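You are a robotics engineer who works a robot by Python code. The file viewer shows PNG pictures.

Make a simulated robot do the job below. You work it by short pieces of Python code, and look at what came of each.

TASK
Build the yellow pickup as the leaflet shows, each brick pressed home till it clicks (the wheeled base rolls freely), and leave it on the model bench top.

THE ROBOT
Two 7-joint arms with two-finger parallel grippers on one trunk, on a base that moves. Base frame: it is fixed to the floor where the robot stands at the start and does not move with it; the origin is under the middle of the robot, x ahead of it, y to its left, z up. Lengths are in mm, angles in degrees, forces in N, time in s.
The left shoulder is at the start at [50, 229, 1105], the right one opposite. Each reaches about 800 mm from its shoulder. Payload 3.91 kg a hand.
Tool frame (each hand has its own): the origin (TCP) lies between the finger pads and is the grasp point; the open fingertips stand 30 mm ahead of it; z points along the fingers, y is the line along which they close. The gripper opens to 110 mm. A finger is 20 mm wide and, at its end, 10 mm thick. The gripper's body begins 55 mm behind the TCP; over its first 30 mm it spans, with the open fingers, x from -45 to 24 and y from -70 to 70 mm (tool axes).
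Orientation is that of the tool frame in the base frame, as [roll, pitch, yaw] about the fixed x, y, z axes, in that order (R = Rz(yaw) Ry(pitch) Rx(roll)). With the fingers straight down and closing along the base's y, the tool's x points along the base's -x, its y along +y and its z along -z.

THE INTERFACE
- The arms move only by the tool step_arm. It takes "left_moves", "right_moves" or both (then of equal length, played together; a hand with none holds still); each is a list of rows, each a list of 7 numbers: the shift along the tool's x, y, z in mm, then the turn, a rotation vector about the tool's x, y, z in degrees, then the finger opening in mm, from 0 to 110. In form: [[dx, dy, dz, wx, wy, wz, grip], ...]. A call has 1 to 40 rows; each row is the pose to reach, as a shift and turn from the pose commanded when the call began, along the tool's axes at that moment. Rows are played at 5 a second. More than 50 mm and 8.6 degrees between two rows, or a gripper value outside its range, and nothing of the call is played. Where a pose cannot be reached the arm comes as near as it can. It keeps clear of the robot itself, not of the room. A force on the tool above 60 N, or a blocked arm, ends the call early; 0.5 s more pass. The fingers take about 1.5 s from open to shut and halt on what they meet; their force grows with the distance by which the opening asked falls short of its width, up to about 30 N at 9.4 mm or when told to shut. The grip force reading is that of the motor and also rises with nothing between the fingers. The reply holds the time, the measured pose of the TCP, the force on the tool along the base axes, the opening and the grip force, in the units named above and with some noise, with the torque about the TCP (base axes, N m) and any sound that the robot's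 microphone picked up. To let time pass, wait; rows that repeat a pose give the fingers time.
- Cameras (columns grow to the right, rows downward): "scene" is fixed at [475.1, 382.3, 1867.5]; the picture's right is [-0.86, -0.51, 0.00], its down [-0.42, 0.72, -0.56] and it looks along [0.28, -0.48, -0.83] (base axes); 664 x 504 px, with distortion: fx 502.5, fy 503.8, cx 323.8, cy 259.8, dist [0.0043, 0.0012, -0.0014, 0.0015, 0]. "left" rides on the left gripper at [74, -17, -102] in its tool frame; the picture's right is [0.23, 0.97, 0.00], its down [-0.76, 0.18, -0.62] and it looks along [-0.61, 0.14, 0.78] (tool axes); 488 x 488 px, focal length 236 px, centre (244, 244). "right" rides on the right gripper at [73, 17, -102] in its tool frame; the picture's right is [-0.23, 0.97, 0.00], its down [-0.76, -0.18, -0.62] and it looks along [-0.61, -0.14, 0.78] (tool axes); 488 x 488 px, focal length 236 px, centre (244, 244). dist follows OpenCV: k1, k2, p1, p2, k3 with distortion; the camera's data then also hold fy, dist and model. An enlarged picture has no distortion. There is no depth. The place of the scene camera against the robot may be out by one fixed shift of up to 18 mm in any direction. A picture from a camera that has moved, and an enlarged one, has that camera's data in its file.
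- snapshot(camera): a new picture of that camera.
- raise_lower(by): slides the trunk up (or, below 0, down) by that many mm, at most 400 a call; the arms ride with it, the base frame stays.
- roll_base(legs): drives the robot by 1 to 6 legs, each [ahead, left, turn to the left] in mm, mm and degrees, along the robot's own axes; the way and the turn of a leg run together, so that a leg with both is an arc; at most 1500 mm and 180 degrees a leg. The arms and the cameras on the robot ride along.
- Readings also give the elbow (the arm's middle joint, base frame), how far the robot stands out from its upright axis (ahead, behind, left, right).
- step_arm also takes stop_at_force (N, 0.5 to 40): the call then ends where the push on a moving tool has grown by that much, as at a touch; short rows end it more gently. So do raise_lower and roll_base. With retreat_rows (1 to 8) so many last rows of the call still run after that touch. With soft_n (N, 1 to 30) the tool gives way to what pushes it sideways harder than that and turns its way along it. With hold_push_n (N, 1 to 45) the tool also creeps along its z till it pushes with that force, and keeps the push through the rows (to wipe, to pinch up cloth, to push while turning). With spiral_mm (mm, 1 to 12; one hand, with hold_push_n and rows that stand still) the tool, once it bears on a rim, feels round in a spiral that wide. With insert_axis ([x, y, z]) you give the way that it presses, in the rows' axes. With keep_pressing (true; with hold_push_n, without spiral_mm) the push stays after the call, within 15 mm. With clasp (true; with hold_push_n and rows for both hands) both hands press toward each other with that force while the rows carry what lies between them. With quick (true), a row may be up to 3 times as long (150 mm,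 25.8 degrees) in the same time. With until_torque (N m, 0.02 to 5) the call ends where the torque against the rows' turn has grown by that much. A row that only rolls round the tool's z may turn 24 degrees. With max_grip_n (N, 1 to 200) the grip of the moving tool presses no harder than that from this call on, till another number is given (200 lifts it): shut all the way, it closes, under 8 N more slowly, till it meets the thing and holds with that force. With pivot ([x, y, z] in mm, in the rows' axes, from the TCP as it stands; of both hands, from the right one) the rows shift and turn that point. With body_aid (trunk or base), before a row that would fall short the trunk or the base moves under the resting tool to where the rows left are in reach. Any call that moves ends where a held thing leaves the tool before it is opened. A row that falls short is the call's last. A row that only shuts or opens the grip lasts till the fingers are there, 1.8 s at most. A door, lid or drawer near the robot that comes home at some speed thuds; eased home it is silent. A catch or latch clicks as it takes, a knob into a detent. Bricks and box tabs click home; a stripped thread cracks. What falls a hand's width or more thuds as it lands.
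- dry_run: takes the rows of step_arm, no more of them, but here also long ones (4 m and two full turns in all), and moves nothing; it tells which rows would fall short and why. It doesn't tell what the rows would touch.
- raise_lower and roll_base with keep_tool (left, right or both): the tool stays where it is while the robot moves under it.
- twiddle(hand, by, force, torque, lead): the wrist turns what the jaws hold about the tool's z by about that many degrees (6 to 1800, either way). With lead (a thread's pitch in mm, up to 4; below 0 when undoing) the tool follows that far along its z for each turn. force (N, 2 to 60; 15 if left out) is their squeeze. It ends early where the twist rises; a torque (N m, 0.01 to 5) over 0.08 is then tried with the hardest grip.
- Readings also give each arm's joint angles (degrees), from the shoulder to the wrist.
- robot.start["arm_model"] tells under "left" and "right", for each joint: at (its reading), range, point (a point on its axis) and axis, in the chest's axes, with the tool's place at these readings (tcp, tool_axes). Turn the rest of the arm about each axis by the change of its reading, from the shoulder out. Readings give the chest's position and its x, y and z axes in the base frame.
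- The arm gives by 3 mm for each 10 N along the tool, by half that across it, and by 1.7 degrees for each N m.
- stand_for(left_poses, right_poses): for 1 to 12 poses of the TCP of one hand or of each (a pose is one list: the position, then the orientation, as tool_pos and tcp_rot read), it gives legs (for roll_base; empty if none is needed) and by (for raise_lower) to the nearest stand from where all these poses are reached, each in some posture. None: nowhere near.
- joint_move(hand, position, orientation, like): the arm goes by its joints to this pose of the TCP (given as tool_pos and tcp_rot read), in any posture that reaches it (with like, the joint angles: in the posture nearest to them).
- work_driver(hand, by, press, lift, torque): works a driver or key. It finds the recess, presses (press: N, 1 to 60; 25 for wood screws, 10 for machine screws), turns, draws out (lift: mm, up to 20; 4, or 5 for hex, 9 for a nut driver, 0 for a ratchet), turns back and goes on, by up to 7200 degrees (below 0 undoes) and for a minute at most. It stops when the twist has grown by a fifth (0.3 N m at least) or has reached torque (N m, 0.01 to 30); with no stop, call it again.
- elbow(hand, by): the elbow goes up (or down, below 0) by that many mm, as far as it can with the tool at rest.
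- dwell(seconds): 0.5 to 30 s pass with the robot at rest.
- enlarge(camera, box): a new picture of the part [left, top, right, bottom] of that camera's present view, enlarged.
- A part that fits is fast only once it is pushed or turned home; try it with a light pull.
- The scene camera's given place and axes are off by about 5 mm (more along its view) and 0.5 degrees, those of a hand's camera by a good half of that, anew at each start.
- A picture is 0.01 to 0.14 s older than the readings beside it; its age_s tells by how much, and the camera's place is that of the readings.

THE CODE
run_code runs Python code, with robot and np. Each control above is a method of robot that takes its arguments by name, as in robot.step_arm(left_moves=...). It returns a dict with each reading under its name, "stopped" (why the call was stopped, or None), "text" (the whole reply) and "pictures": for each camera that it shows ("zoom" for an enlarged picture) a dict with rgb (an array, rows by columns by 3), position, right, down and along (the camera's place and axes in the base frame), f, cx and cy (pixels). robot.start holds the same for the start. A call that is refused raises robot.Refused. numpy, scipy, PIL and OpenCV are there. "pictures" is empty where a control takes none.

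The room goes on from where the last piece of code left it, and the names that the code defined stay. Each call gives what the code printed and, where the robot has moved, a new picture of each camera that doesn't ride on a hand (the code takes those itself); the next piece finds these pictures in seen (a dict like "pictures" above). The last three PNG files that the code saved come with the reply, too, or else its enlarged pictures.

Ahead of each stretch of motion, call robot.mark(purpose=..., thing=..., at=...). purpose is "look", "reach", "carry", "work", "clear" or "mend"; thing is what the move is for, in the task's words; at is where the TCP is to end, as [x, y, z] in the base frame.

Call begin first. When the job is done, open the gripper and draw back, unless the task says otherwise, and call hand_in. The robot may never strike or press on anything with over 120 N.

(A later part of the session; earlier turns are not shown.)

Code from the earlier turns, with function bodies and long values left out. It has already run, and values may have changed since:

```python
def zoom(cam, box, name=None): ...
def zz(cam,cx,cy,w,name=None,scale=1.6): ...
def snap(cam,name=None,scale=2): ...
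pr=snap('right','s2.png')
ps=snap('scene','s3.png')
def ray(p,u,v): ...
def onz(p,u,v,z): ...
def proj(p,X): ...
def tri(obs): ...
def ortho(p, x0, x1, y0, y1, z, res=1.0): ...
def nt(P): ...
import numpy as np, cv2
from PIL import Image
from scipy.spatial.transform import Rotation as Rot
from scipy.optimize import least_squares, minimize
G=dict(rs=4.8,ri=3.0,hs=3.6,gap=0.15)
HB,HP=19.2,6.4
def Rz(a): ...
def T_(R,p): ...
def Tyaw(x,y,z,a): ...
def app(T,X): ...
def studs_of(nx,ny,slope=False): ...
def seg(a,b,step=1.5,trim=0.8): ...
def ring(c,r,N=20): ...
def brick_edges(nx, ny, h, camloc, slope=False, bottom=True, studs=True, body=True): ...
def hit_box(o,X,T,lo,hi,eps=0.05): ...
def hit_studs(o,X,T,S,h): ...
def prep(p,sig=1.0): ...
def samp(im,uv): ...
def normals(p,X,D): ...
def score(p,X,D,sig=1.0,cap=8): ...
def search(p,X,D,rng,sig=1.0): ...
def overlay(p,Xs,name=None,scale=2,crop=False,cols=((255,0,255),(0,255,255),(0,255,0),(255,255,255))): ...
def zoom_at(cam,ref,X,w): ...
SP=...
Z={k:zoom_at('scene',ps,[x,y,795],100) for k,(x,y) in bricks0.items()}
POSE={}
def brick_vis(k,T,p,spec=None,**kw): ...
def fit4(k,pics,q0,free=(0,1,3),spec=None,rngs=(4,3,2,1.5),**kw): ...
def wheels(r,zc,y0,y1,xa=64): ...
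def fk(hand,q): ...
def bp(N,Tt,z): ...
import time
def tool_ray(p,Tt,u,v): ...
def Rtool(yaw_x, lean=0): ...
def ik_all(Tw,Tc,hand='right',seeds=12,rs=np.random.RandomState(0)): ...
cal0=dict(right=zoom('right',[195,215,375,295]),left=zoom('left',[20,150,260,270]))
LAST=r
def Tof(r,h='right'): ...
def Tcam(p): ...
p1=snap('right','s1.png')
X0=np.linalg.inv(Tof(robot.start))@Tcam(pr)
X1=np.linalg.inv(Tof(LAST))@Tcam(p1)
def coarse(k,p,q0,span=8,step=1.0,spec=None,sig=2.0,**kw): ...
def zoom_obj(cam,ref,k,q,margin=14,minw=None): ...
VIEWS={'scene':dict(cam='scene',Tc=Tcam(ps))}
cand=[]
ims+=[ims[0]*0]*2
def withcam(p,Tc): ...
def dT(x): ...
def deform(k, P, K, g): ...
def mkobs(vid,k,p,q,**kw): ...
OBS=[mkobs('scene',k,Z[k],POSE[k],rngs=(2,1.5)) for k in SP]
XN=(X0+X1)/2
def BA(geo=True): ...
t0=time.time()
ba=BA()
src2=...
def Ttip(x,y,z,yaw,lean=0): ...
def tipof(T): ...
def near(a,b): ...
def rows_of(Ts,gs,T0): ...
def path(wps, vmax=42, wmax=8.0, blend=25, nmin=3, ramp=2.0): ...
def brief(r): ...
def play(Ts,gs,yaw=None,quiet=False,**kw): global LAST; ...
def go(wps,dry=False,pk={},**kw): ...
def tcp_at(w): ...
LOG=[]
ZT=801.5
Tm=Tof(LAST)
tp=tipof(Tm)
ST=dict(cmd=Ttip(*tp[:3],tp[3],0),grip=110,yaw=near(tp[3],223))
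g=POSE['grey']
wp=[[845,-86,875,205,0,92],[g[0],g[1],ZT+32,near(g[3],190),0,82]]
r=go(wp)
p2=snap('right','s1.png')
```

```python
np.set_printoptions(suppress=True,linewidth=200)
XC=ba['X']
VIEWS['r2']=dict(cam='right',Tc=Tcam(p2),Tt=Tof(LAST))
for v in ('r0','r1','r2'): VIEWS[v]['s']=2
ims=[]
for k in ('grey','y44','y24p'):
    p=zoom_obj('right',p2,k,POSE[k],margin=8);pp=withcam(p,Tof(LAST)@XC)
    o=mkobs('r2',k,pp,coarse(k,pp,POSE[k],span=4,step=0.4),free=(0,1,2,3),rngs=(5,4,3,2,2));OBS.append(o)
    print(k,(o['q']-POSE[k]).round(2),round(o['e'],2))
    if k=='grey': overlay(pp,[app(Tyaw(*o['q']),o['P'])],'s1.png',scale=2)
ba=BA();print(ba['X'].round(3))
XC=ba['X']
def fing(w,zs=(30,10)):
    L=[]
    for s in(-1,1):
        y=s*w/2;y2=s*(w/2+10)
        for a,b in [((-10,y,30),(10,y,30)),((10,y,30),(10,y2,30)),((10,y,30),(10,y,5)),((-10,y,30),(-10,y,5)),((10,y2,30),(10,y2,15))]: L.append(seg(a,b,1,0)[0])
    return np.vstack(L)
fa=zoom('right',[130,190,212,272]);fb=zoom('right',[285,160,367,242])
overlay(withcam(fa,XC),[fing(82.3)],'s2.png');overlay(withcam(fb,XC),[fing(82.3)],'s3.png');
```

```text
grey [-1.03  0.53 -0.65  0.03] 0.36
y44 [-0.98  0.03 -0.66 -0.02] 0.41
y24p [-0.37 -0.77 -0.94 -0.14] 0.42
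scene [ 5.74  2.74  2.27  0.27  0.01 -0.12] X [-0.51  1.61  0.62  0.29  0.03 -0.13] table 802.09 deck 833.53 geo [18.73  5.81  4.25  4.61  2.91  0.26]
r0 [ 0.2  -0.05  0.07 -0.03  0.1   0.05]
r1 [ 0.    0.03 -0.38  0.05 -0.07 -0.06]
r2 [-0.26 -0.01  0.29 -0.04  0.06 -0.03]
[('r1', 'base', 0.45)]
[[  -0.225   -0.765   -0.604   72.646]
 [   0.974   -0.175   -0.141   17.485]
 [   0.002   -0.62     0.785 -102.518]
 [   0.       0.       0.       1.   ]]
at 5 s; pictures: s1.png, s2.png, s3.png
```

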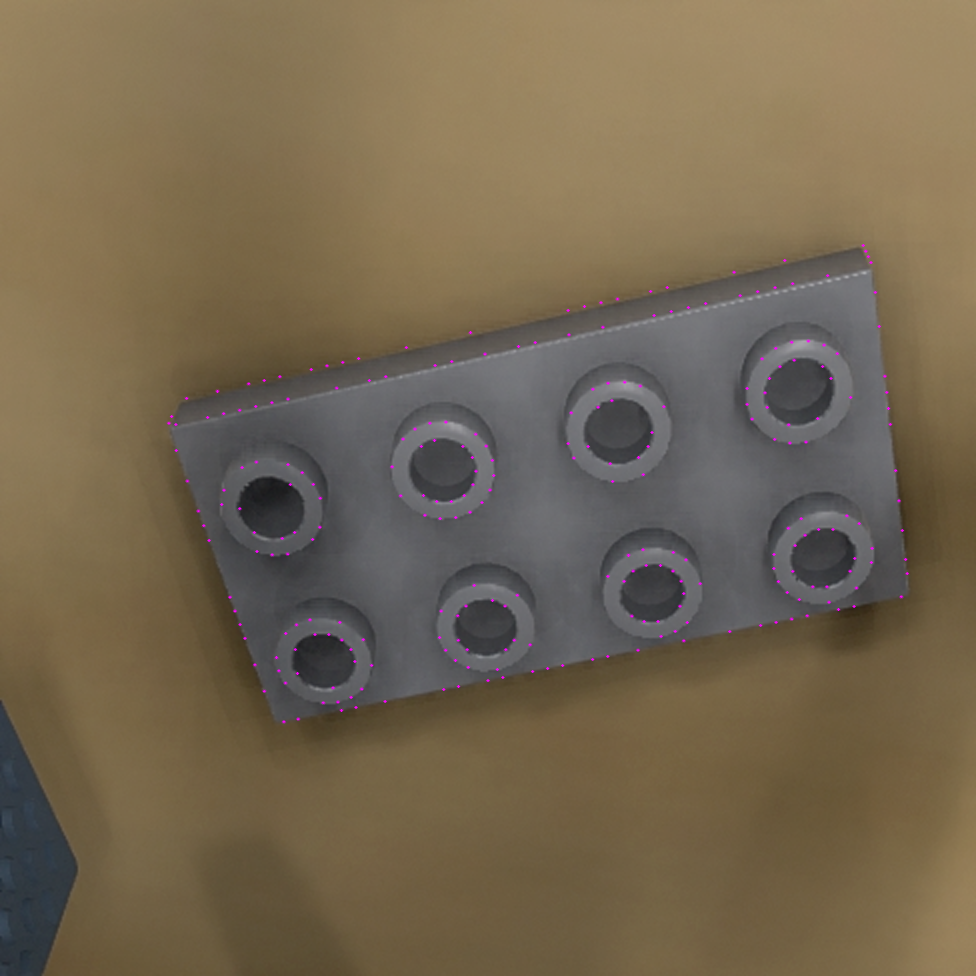

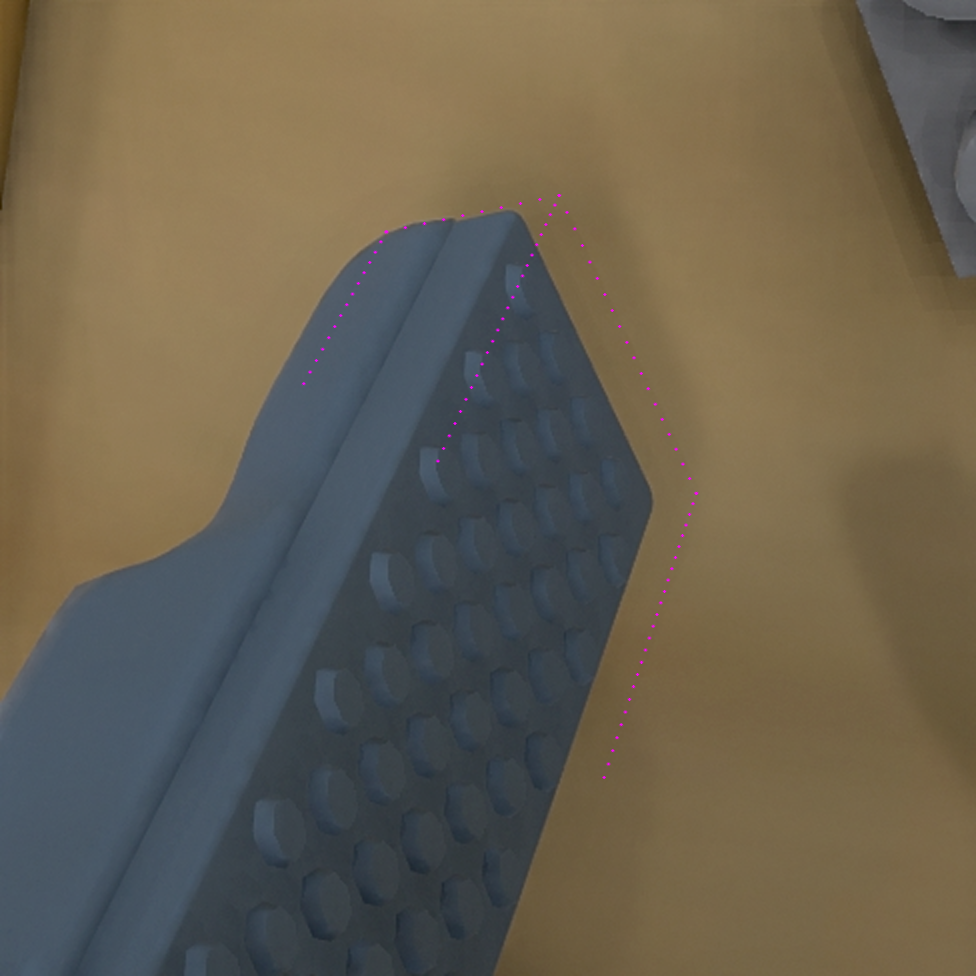

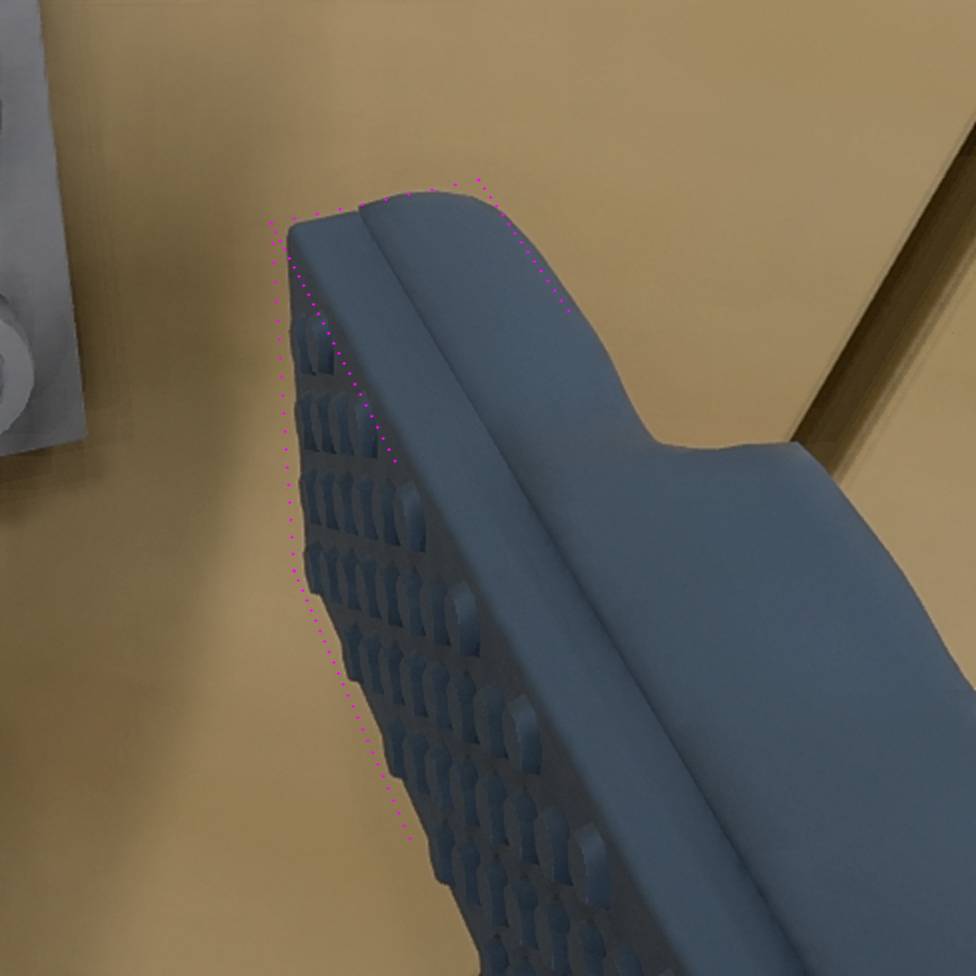

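```python
HB,HP=18.73,5.81;G.update(hs=4.25,rs=4.61,ri=2.91,gap=0.26)
for k in SP:
    if k!='base': SP[k]=(SP[k][0],SP[k][1],HB if SP[k][2]>10 else HP)
for k in SP: POSE[k]=ba['pose'][k].copy()
XC=ba['X'].copy();XC[1,3]+=0.7
# the command frame: take the measured place as the commanded one
ST['cmd'][:3,3]+=np.array([1.8,0.3,0.6])
def see(k,span=3,show=None,free=(0,1,2,3),q0=None,Tt=None,**kw):
    Tt=ST['cmd'] if Tt is None else Tt;q0=POSE[k] if q0 is None else q0
    ref=withcam(pr,Tt@XC);p=withcam(zoom_obj('right',ref,k,q0,margin=8),Tt@XC)
    q=coarse(k,p,q0,span=span,step=0.4,**kw);q,e,ob=fit4(k,[p],q,free=free,rngs=(5,4,3,2,2),**kw)
    print('  see',k,q.round(2),'moved',(q-q0).round(2),'e',round(e,2))
    if show: overlay(p,[app(Tyaw(*q),ob[0][1])],show,scale=1.5)
    return q,p
q,p=see('grey')
yw=near(q[3],ST['yaw'])
r=go([[q[0],q[1],q[2]+18,yw,0,78],[q[0],q[1],q[2]+2.5,yw,0,74]],pk=dict(vmax=14))
Ts=[Ttip(q[0],q[1],q[2]+2.5-0.5*i,yw) for i in range(1,12)]
r=play(Ts,[74]*len(Ts),stop_at_force=2)
print(r['text'])
q2,p=see('grey',Tt=Tof(r),show='s1.png')
```

```text
see grey [ 926.71  -44.76  802.17 -169.6 ] moved [-0.54  0.55  0.09 -0.13] e 0.22
t 6.9 tip [927.2  -43.92 804.6  190.7   -0.2 ] err [ 0.6  0.9 -0.1] F [0.2, 0.2, 0.8] M [0.02, -0.02, 0.01] w 74.3 0.0 | stop: None ["right joints allow a turn about the tool's z of: [310.0, -30.0]"]
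   rows 4 q [73.3, 55.7, -69.2, 68.0, -101.0, 93.0, -136.9] elbow (781.4, -59.4, 1011.6)
t 9.2 tip [925.5  -44.22 800.4  190.7   -0.2 ] err [-1.1  0.6  1.2] F [0.1, -0.2, 0.2] M [-0.01, 0.01, 0.01] w 74.3 0.0 | stop: None ["right joints allow a turn about the tool's z of: [310.0, -30.0]"]
time_s: 9.2
left_tool_pos: [565.1, 226.6, 1081.3]
left_tcp_rot: [180.0, -0.1, -136.5]
left_wrist_force: [-0.3, -0.5, -0.1]
left_moment: [0.0, 0.01, 0.04]
left_grip_width: 109.9
left_grip_force: 0.0
left_joint angles: [112.7, 10.5, -83.1, 75.0, -70.5, 105.8, -111.3]
left_elbow: [295.4, 329.3, 1180.7]
right_tool_pos: [925.6, -44.2, 830.4]
right_tcp_rot: [180.0, -0.2, -169.3]
right_wrist_force: [0.1, -0.2, 0.2]
right_moment: [-0.01, 0.01, 0.01]
right_grip_width: 74.3
right_grip_force: 0.0
right_joint angles: [72.9, 55.7, -69.3, 67.9, -101.1, 92.5, -136.9]
right_elbow: [734.8, -273.7, 1011.7]
right joints allow a turn about the tool's z of: [310.0, -30.0]
trunk travel left (down, up): [-281.0, 222.0]
robot x, y, heading: [236.0, -91.8, 43.5]
stands out: [583.0, 295.0, 329.0, 540.0]
chest position: [238.8, -92.3, 1060.8]
chest axes: [[0.725, 0.6888, 0.0], [-0.6888, 0.725, 0.0], [0.0, 0.0, 1.0]]
  see grey [ 925.78  -44.32  802.04 -169.41] moved [-1.47  0.99 -0.05  0.07] e 0.23
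at 9 s; pictures: scene, s1.png
```

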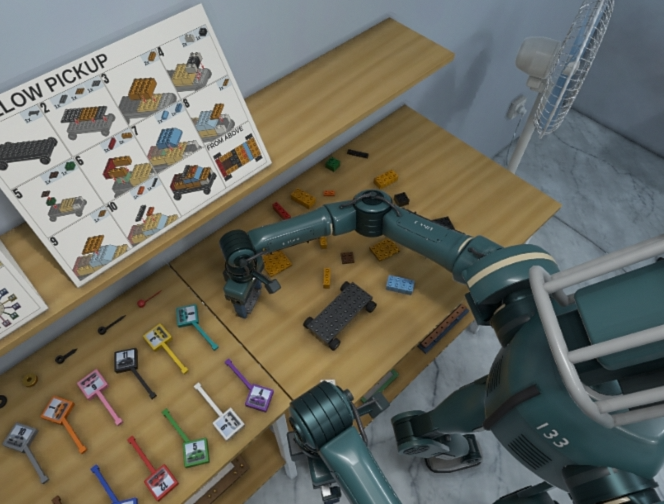

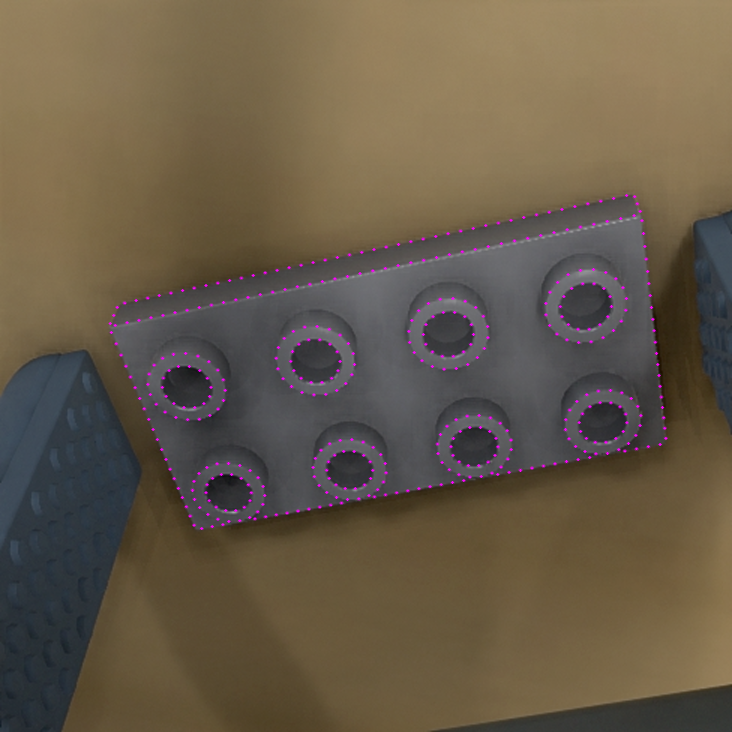

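```python
def intool(k,q0T,show=None,rngs=(5,4,3,2,2),free=(0,1,2,3,4,5),pic=None,mask=None):
    # 6-DOF pose of a brick in the tool frame
    T=q0T.copy()
    if pic is None:
        nx,ny,h=SP[k];C=np.array([[sx*(nx*8+7),sy*(ny*8+7),z] for sx in(-1,1) for sy in(-1,1) for z in (0,h+4)])
        uv=proj(withcam(pr,XC),app(T,C));c=(uv.min(0)+uv.max(0))/2;w=max((uv.max(0)-uv.min(0)).max(),82)
        pic=zoom('right',[float(c[0]-w/2),float(c[1]-w/2),float(c[0]+w/2),float(c[1]+w/2)])
    p=withcam(pic,XC);free=list(free)
    for rng in rngs:
        P,D,K=brick_vis(k,T,p)
        if mask is not None: m=mask(app(T,P));P,D,K=P[m],D[m],K[m]
        uv,N,w=search(p,app(T,P),D@T[:3,:3].T,rng)
        def f(x):
            d=np.zeros(6);d[free]=x;return w*((proj(p,app(T@dT(d),P))-uv)*N).sum(1)
        s=least_squares(f,np.zeros(len(free)),loss='cauchy',f_scale=0.5);d=np.zeros(6);d[free]=s.x;T=T@dT(d)
    if show: overlay(p,[app(T,P)],show,scale=1.5)
    return T,float(np.median(np.abs(s.fun[s.fun!=0]))),pic
FLIP=np.diag([1,-1,-1.,1])
def hand_desc(T):
    U=FLIP@T;return np.r_[U[:3,3]+[0,0,30],Rot.from_matrix(U[:3,:3]).as_euler('xyz',degrees=True)].round(2)
Tin=np.linalg.inv(Tof(r))@Tyaw(*q2)
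Tin,e,_=intool('grey',Tin);print('before',hand_desc(Tin),e)
c=tipof(ST['cmd'])
Ts=[Ttip(c[0],c[1],c[2]-0.5*i,yw) for i in range(1,9)]
r=play(Ts,[74]*len(Ts),stop_at_force=2)
Tin,e,_=intool('grey',Tin@dT([0,0,1,0,0,0]),rngs=(12,8,5,3,2),show='s1.png');print('after',hand_desc(Tin),e)
```

```text
before [-0.36  0.15  1.57  0.04  0.6  -0.11] 0.2232562462981556
t 10.2 tip [925.5  -44.42 800.3  190.7   -0.2 ] err [-1.1  0.4  5.1] F [-0.1, 0.0, 0.3] M [-0.03, 0.0, -0.01] w 74.3 0.1 | stop: stopped in row 3 (right hand): the force on the tool changed by as much as was asked; the commanded pose now lies on the row's line, as far along as the tool got ["right joints allow a turn about the tool's z of: [310.0, -30.0]", "stopped in row 3 (right hand): the force on the tool changed by as much as was asked; the commanded pose now lies on the row's line, as far along as the tool got"]
after [-0.36 -0.07  1.78 -0.01  0.58 -0.09] 0.21069578106474957
at 10 s; pictures: scene, s1.png
```

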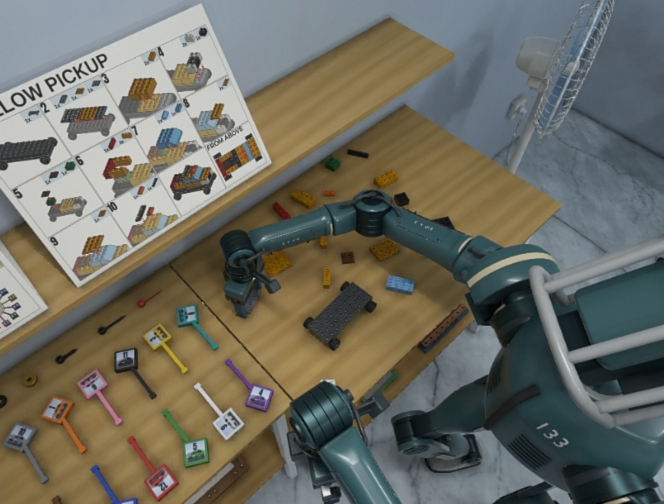

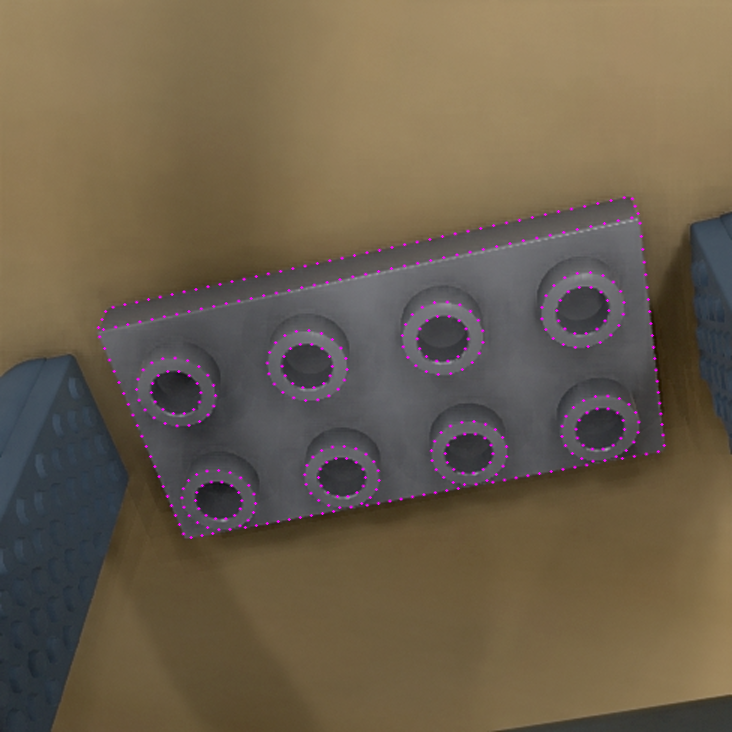

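```python
XC[2,3]+=1.85
for k in POSE: POSE[k][2]-=1.85
ZT=800.25
ST['cmd']=Ttip(925.9,-44.3,800.3,190.6,-0.2)
T=Ttip(925.9,-44.3,801.0,190.6,0)
r=play([T,T],[74,50])
Tin,e,_=intool('grey',T_(np.eye(3),[0,0,1.85+0.7])@Tin,rngs=(8,5,3,2),show='s1.png');print('gripped',hand_desc(Tin),e)
print(POSE['base'])
```

```text
t 11.1 tip [925.59 -44.46 800.4  190.7    0.4 ] err [-0.5 -0.3 -0.6] F [-0.1, 0.2, 1.2] M [0.01, -0.01, -0.01] w 62.9 29.8 | stop: None ["right joints allow a turn about the tool's z of: [310.0, -30.0]"]
gripped [-0.3  -0.05 -0.24  0.2   0.08 -0.05] 0.24565949832922263
[ 717.80306986 -118.21294778  825.28186216 -101.8315274 ]
at 11 s; pictures: scene, s1.png
```

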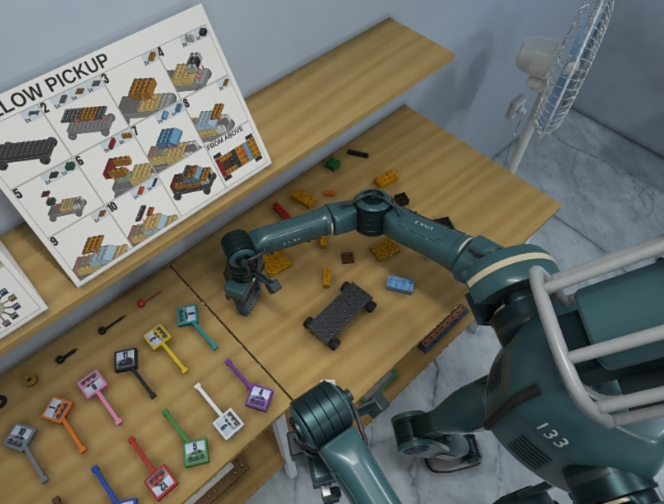

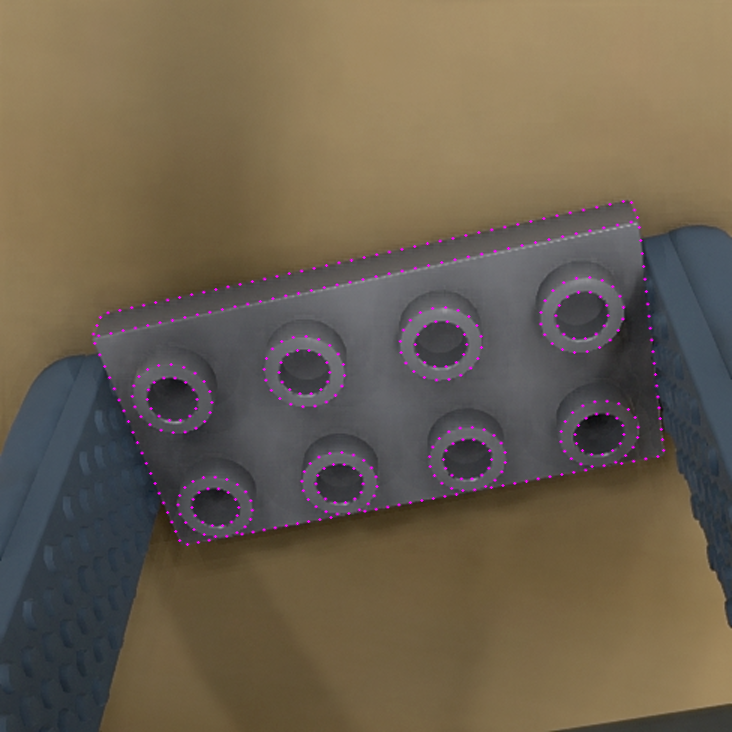

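```python
def mp(u,v,z=0):  # model stud coordinates -> world; z over the deck
    return app(Tyaw(*POSE['base']),[(u-5)*16,(v-2)*16,6.4+z])
def myaw(): return near(POSE['base'][3]+180,78)
tg=mp(9,2)
robot.mark(purpose='carry',thing='grey 2x4 plate',at=tcp_at([*tg,myaw(),0]))
A=bp(850,160,856)
r=go([[925.9,-44.3,826,190,0,50],[*A,150,0,50],[tg[0],tg[1],tg[2]+28,myaw()+4,0,50],[tg[0],tg[1],tg[2]+12,myaw(),0,50]])
p3=snap('right','s1.png')
```

```text
t 15.0 tip [ 704.   -180.24  843.     78.     -0.  ] err [-0.9  0.7 -0.7] F [-0.6, 0.4, -0.5] M [0.02, 0.0, 0.0] w 62.9 30.0 | stop: None ["right joints allow a turn about the tool's z of: [170.0, -170.0]"]
   rows 17 q [63.0, 100.9, -65.4, 134.4, -88.2, 85.1, 0.0] elbow (726.6, -276.7, 1088.1)
at 15 s; pictures: scene, s1.png
```

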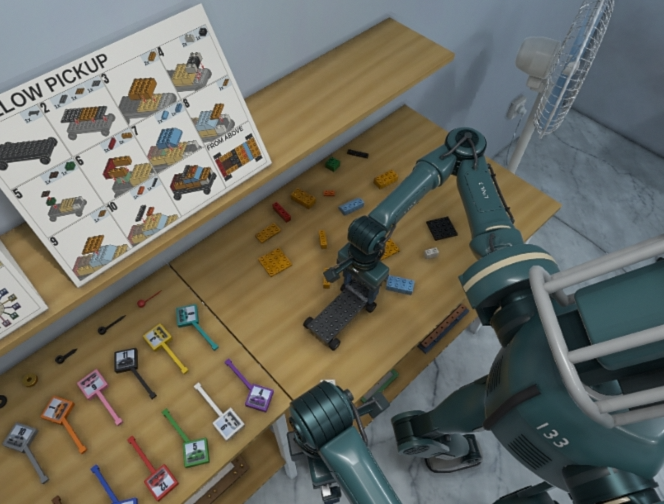

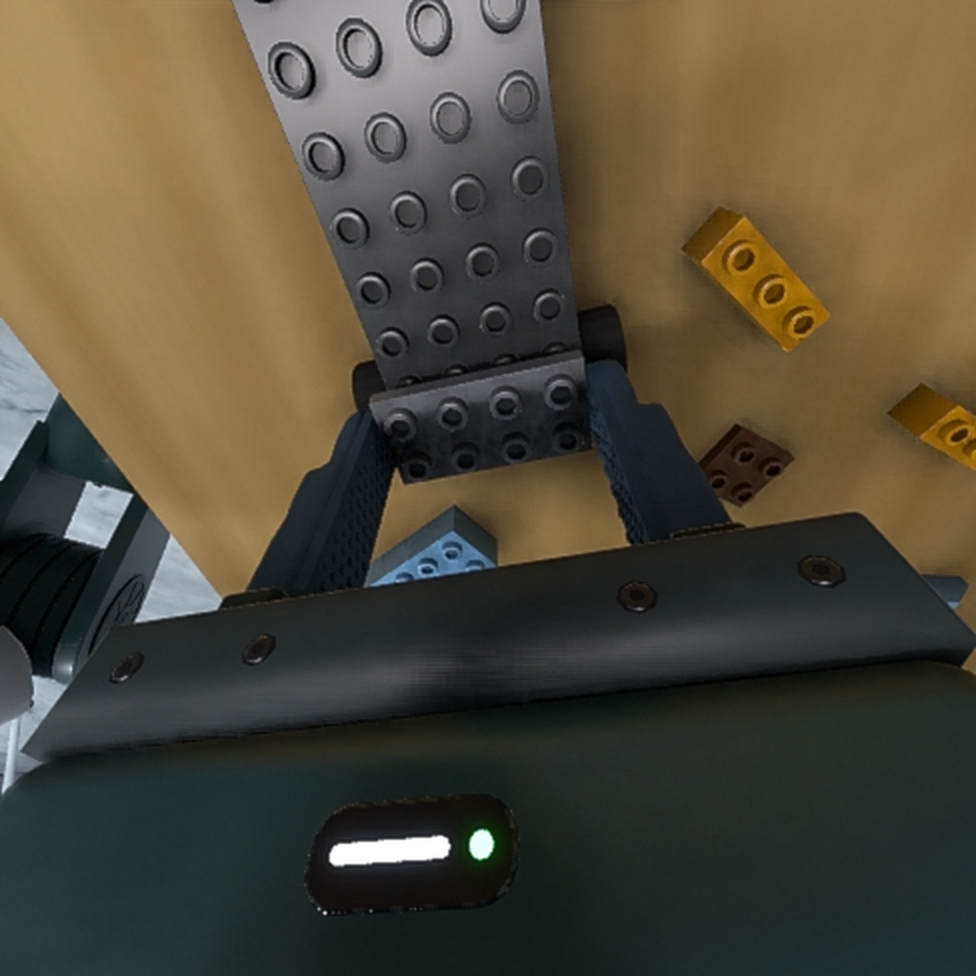

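```python
src3=r'''
PL=6.4
# piece: (u,v of its middle, level of its underside in plates over the deck)
TGT=dict(grey=(9,2,0),y44=(6,2,0),blk44=(2,2,0),y24a=(7,2,1),y24b=(5,2,1),whA=(9,.5,1),whB=(9,3.5,1),blk22=(9,2,1),green=(2,2,1),brown=(2,2,4),
 y13a=(2.5,.5,1),y13b=(2.5,3.5,1),red=(.5,2,1),blue=(5,2,4),slope=(7,2,4),y24p=(9,2,4),y34=(5.5,2,7),blk14=(4.5,2,8),orange=(6.5,2,8))
ZOFF=dict(v=0.59)
def Tpiece(k):
    if k=='base': return np.eye(4)
    u,v,l=TGT[k];return Tyaw((u-5)*16,(v-2)*16,6.4+l*PL+ZOFF['v'],0)
def boxof(k,pad=0):
    nx,ny,h=SP[k];return [-nx*8-pad,-ny*8-pad,-0.7],[nx*8+pad,ny*8+pad,h+pad]
def tool_mask(X,w):
    o=XC[:3,3];I=np.eye(4)
    m=hit_box(o,X,I,[-45,-70,-74],[25.5,70,-53])
    for s in(-1,1):
        for lo,hi in (([-11,w/2-0.8,8],[11,w/2+13,31]),([-13,w/2-0.8,-55],[13,w/2+21,8])):
            lo=np.array(lo,float);hi=np.array(hi,float)
            if s<0: lo[1],hi[1]=-hi[1],-lo[1]
            m|=hit_box(o,X,I,lo,hi)
    return ~m
def model_edges(Tm,o,parts):
    ol=app(np.linalg.inv(Tm),o);PP=[];DD=[];KK=[];ID=[]
    for k in parts:
        Tk=Tpiece(k);nx,ny,h=SP[k]
        P,D,K=brick_edges(nx,ny,h,ol-Tk[:3,3],slope=(k=='slope'),bottom=False)
        m=K<3;P,D,K=P[m]+Tk[:3,3],D[m],K[m];m=np.ones(len(P),bool)
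        for j in parts:
            Tj=Tpiece(j);lo,hi=boxof(j)
            if j!=k:
                if j=='slope': m&=~hit_box(ol,P,Tj,lo,[0,hi[1],hi[2]])&~hit_box(ol,P,Tj,lo,[8,hi[1],11])&~hit_box(ol,P,Tj,lo,[16,hi[1],4])
                else: m&=~hit_box(ol,P,Tj,np.array(lo)-[.5,.5,0],np.array(hi)+[.5,.5,0])
            if m.any(): m[m]=~hit_studs(ol,P[m],Tj,studs_of(*SP[j][:2],j=='slope'),SP[j][2])
        PP.append(P[m]);DD.append(D[m]);KK.append(K[m]);ID+=[k]*int(m.sum())
    return np.vstack(PP),np.vstack(DD),np.concatenate(KK),np.array(ID)
KW=np.array([0.5,1,0.7,0.7,0.7])
def fit_model(pics,Tm,parts,mask=None,free=(0,1,2,3,4,5),rngs=(8,5,3,2,2),prior=None):
    Tm=Tm.copy();free=list(free);o=np.array(pics[0]['position'])
    for it,rng in enumerate(rngs):
        if it in(0,2):
            P,D,K,ID=model_edges(Tm,o,parts)
            if mask is not None: m=mask(app(Tm,P));P,D,K,ID=P[m],D[m],K[m],ID[m]
        ob=[]
        for p in pics:
            uv=proj(p,app(Tm,P));H,W=p['rgb'].shape[:2];m=(uv>0).all(1)&(uv[:,0]<W)&(uv[:,1]<H)&((app(Tm,P)-o)@p['along']>10)
            if m.sum()<5: continue
            uv,N,w=search(p,app(Tm,P[m]),D[m]@Tm[:3,:3].T,rng);ob.append((p,P[m],uv,N,w*KW[K[m]],ID[m],K[m]))
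        def f(x):
            d=np.zeros(6);d[free]=x;T=Tm@dT(d)
            return np.concatenate([w*((proj(p,app(T,Pm))-uv)*N).sum(1) for p,Pm,uv,N,w,_,_ in ob])
        s=least_squares(f,np.zeros(len(free)),loss='cauchy',f_scale=0.5);d=np.zeros(6);d[free]=s.x;Tm=Tm@dT(d)
    return Tm,float(np.median(np.abs(s.fun[s.fun!=0]))),ob,P
def coarse_model(p,Tm,parts,mask=None,span=4,step=0.4,sig=2.0):
    P,D,K,ID=model_edges(Tm,np.array(p['position']),parts)
    m=mask(app(Tm,P)) if mask is not None else np.ones(len(P),bool)
    uv=proj(p,app(Tm,P));H,W=p['rgb'].shape[:2];m&=(uv>0).all(1)&(uv[:,0]<W)&(uv[:,1]<H)
    P,D=P[m],D[m];i=np.arange(0,len(P),max(1,len(P)//400));P,D=P[i],D[i]
    X=app(Tm,P);gx,gy=prep(p,sig);uv,N=normals(p,X,D@Tm[:3,:3].T);g=np.arange(-span,span+.01,step)
    Jx=proj(p,X+Tm[:3,0])-uv;Jy=proj(p,X+Tm[:3,1])-uv;dx,dy=[a.ravel() for a in np.meshgrid(g,g)]
    Q=uv[None]+dx[:,None,None]*Jx[None]+dy[:,None,None]*Jy[None]
    s=np.tanh(np.linalg.norm(samp(gx,Q)*N[None,:,:1]+samp(gy,Q)*N[None,:,1:],axis=2)/4).mean(1);i=s.argmax()
    return Tm@dT([dx[i],dy[i],0,0,0,0])
def e6(T): return np.r_[T[:3,3],Rot.from_matrix(T[:3,:3]).as_euler('xyz',degrees=True)]
def see_model(held=None,Tin=None,show=None,boxes=None,span=3,free=(0,1,2,3,4,5),pics=None):
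    w=LAST['right_grip_width']
    def mask(X):
        m=tool_mask(X,w)
        if held:
            lo,hi=boxof(held,1.0);hi[2]+=4;m&=~hit_box(XC[:3,3],X,Tin,lo,hi)
        return m
    Tm=np.linalg.inv(ST['cmd'])@Tyaw(*POSE['base'])
    if pics is None:
        boxes=boxes or [[105,15,365,275],[165,115,325,275],[135,5,295,165]]
        pics=[withcam(zoom('right',b),XC) for b in boxes]
    Tm=coarse_model(pics[0],Tm,PARTS,mask,span=span)
    Tm,e,ob,P=fit_model(pics[:1],Tm,PARTS,mask,rngs=(4,3,2),free=free)
    Tm,e,ob,P=fit_model(pics,Tm,PARTS,mask,rngs=(3,2,2),free=free)
    if show:
        L=[app(Tm,P)]
        if held: L.append(app(Tin,brick_vis(held,Tin,pics[0])[0]))
        overlay(pics[0],L,show,scale=2)
    return Tm,e,pics,ob
def rel(k,Tm,Tin):
    # held piece against its seat, in model axes
    D=np.linalg.inv(Tm@Tpiece(k))@Tin
    nx,ny,_=SP[k];syms=(0,) if k=='slope' else ((0,90,180,270) if nx==ny else (0,180))
    D=min([D@Tyaw(0,0,0,a) for a in syms],key=lambda M:-np.trace(M[:3,:3]));return D
'''
open('lib3.py','w').write(src3);exec(src3)
PARTS=['base']
Tin,e,pin=intool('grey',Tin,rngs=(5,3,2,2),show='s2.png');print('in hand',hand_desc(Tin),e)
Tm,e,pics,ob=see_model('grey',Tin,show='s1.png')
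print('model world',e6(ST['cmd']@Tm).round(2),POSE['base'].round(2),e)
print('rel',e6(rel('grey',Tm,Tin)).round(2))
for p in pics:
    T,e,_,_=fit_model([p],Tm,PARTS,lambda X:tool_mask(X,63)&~hit_box(XC[:3,3],X,Tin,[-17,-33,-1],[17,33,11]),rngs=(2,2));print(e6(rel('grey',T,Tin)).round(2),e)
```

```text
in hand [-0.19 -0.02 -0.21  0.36 -0.36 -0.12] 0.3180321407252442
model world [ 719.28 -116.26  826.07   -0.24   -0.18 -101.48] [ 717.8  -118.21  825.28 -101.83] 0.31783893854128487
rel [ 2.46 -1.51 10.2  -0.11  0.54 -0.47]
[ 2.61 -1.39 10.07 -0.25  0.9  -0.46] 0.2754459573761426
[ 2.33 -1.52 10.58  0.2  -0.12 -0.32] 0.22687634535430484
[ 2.42 -1.59 10.13 -0.07  0.58 -0.51] 0.3185004882561274
at 15 s; pictures: s2.png, s1.png
```

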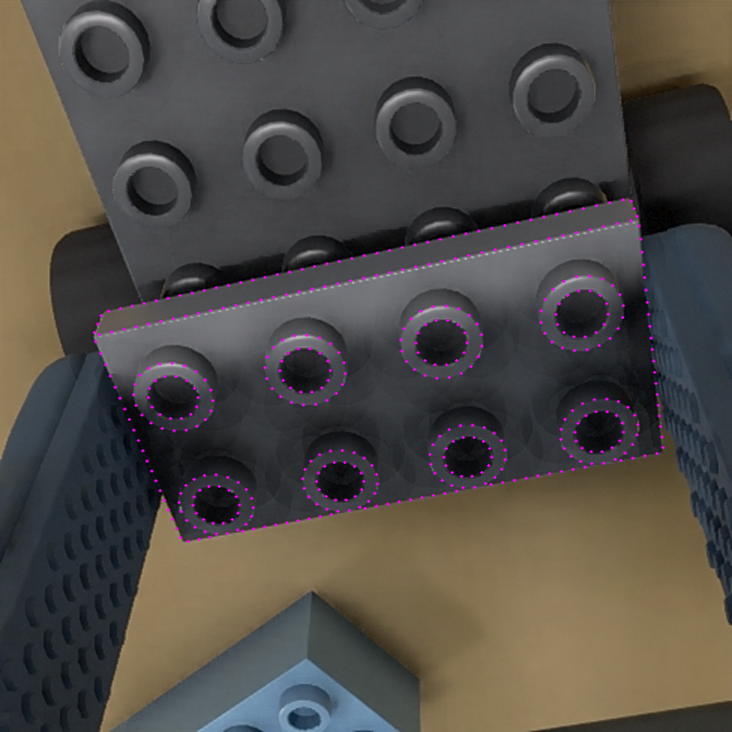

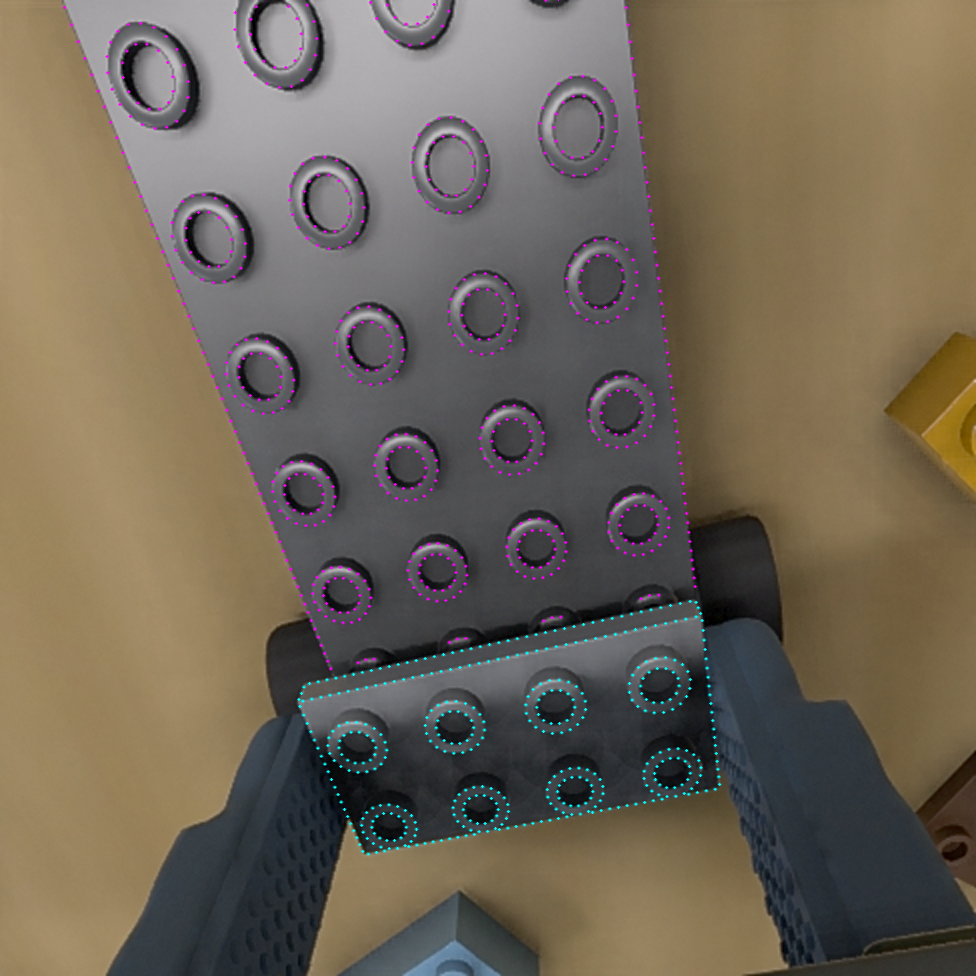

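```python
def corrected(k,Tm,Tin,dz,off=(0,0),gain=1.0):
    # fingertip pose [x,y,z,yaw,lean] that brings the held piece to dz over its seat
    D=rel(k,Tm,Tin);d=e6(D);c=tipof(ST['cmd']);c[3]=near(c[3],ST['yaw'])
    my=e6(ST['cmd']@Tm)[5];piv=app(ST['cmd'],Tin[:3,3])
    mv=Rz(my)@np.array([gain*(off[0]-d[0]),gain*(off[1]-d[1]),dz-d[2]])
    p=piv+mv+Rz(-d[5]*gain)@(c[:3]-piv)
    return np.r_[p,c[3]-d[5]*gain,c[4]]
def upd_base(Tm):
    x=e6(ST['cmd']@Tm);POSE['base'][[0,1,3]]=x[0],x[1],near(x[5],-101)
upd_base(Tm)
w=corrected('grey',Tm,Tin,5.5)
r=go([[*w,50]],pk=dict(nmin=3))
Tm,e,pics,ob=see_model('grey',Tin,boxes=[[135,55,345,265],[165,115,325,275]])
print('rel',e6(rel('grey',Tm,Tin)).round(2),e)
```

```text
t 16.0 tip [ 706.61 -177.57  836.3    78.6    -0.1 ] err [-0.1  1.1 -2.7] F [-0.9, 0.4, 0.1] M [0.05, 0.0, 0.01] w 62.9 29.9 | stop: None ["right joints allow a turn about the tool's z of: [170.0, -170.0]"]
   rows 3 q [62.4, 100.1, -65.9, 133.7, -89.1, 84.5, -0.4] elbow (730.5, -273.5, 1085.7)
rel [-0.74  0.36  4.72 -0.18  0.14  0.17] 0.2557484376507514
at 16 s; pictures: scene, 127_zoom.png, 128_zoom.png
```

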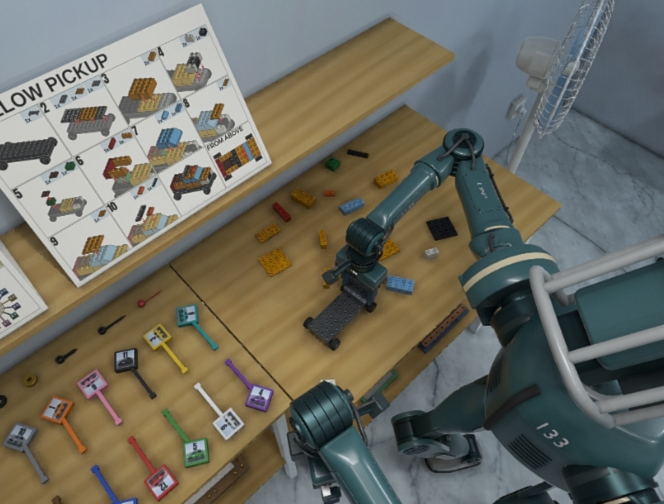

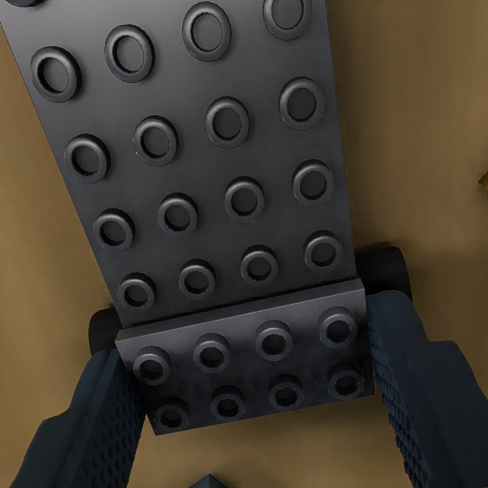

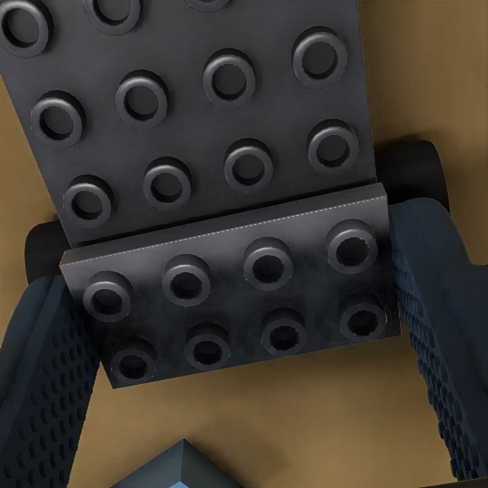

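```python
def sync(r):
    # after a force stop: the commanded pose is where the tool got to
    pass
robot.mark(purpose='work',thing='grey 2x4 plate',at=tcp_at([*mp(9,2),myaw(),0]))
w=corrected('grey',Tm,Tin,4.4,gain=0.7)
Ts=[Ttip(w[0],w[1],w[2]-0.6*i,w[3],w[4]) for i in range(0,7)]
r=play(Ts,[50]*len(Ts),yaw=w[3],stop_at_force=4)
Tin,e,pin=intool('grey',Tin,rngs=(5,3,2,2));print('in hand',hand_desc(Tin),e)
Tm,e,pics,ob=see_model('grey',Tin,boxes=[[135,55,345,265],[165,115,325,275]],span=5,show='s1.png')
print('rel',e6(rel('grey',Tm,Tin)).round(2),e)
```

```text
t 17.8 tip [ 705.56 -178.95  835.1    78.6     0.  ] err [-1.   0.3  0. ] F [-0.5, -0.1, 0.1] M [0.01, 0.01, 0.01] w 62.9 30.4 | stop: stopped in row 6 (right hand): the force on the tool changed by as much as was asked; the commanded pose now lies on the row's line, as far along as the tool got ["right joints allow a turn about the tool's z of: [170.0, -170.0]", "stopped in row 6 (right hand): the force on the tool changed by as much as was asked; the commanded pose now lies on the row's line, as far along as the tool got"]
in hand [-0.2  -0.01 -0.23  0.34 -0.37 -0.09] 0.2980686154908888
rel [ 0.14  0.18  4.26 -0.1   0.12  0.22] 0.24892893997223242
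at 18 s; pictures: scene, s1.png
```

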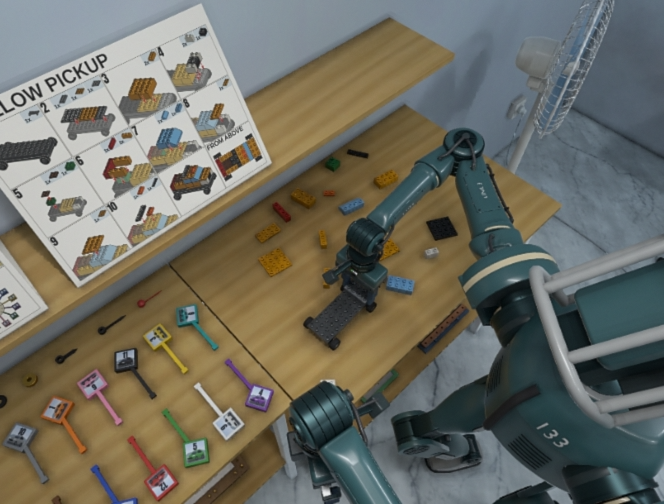

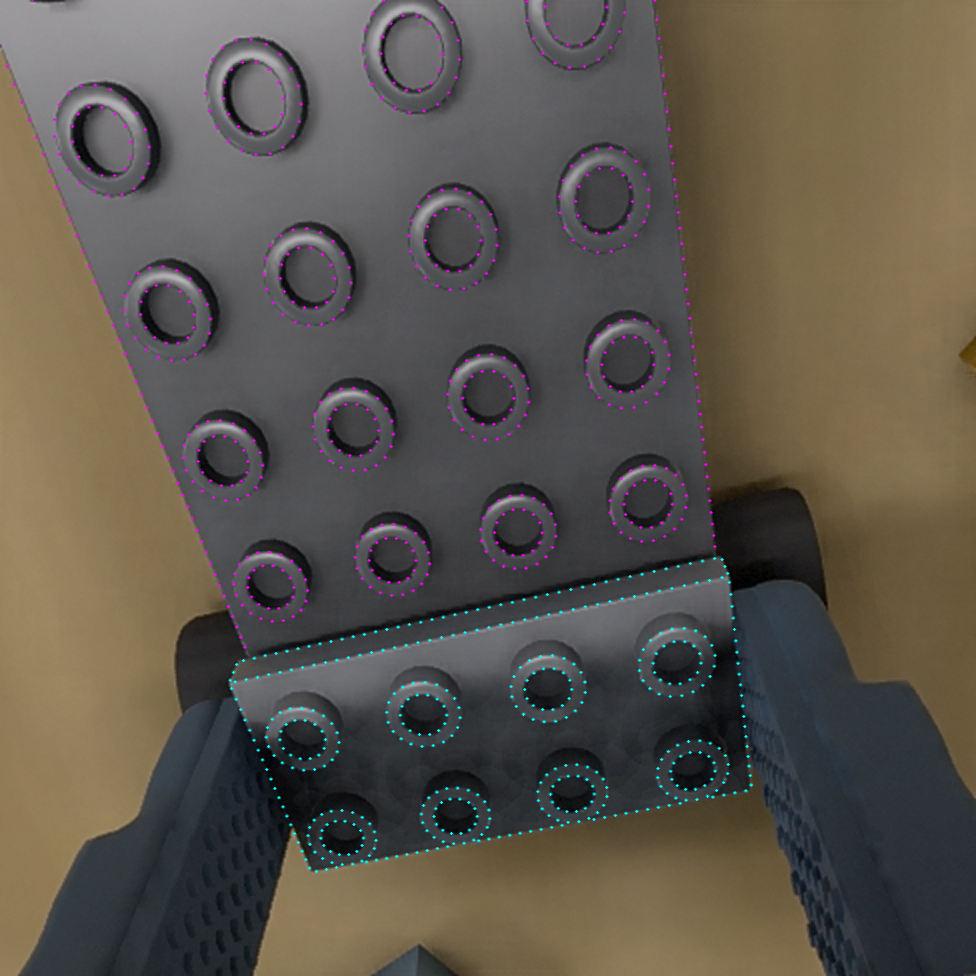

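```python
ST['cmd']=Ttip(w[0],w[1],w[2]-0.3,w[3],w[4])
c=tipof(ST['cmd']);c[3]=ST['yaw']
Ts=[Ttip(c[0],c[1],c[2]-d,c[3],c[4]) for d in (1.2,2.4,3.6,4.8,6,7)]
r=play(Ts,[50]*len(Ts))
Tin,e,pin=intool('grey',Tin,rngs=(5,3,2,2));print('in hand',hand_desc(Tin),e)
ST_c=ST['cmd'].copy();ST['cmd']=Tof(r)
Tm,e,pics,ob=see_model('grey',Tin,boxes=[[135,55,345,265],[165,115,325,275]],span=3,show='s1.png');ST['cmd']=ST_c
print('rel',e6(rel('grey',Tm,Tin)).round(2),e)
```

```text
t 19.0 tip [ 705.43 -179.06  835.4    78.5    -0.2 ] err [-1.2  0.1  4. ] F [1.6, 0.5, 12.9] M [-0.05, 0.0, -0.04] w 62.9 30.3 | stop: None ["right joints allow a turn about the tool's z of: [170.0, -170.0]"]
in hand [-0.23  0.   -0.26  0.36 -0.34 -0.1 ] 0.2825651881461891
rel [-0.01 -0.06  3.29  0.13  0.12 -0.08] 0.2609605264808939
at 19 s; pictures: scene, s1.png
```

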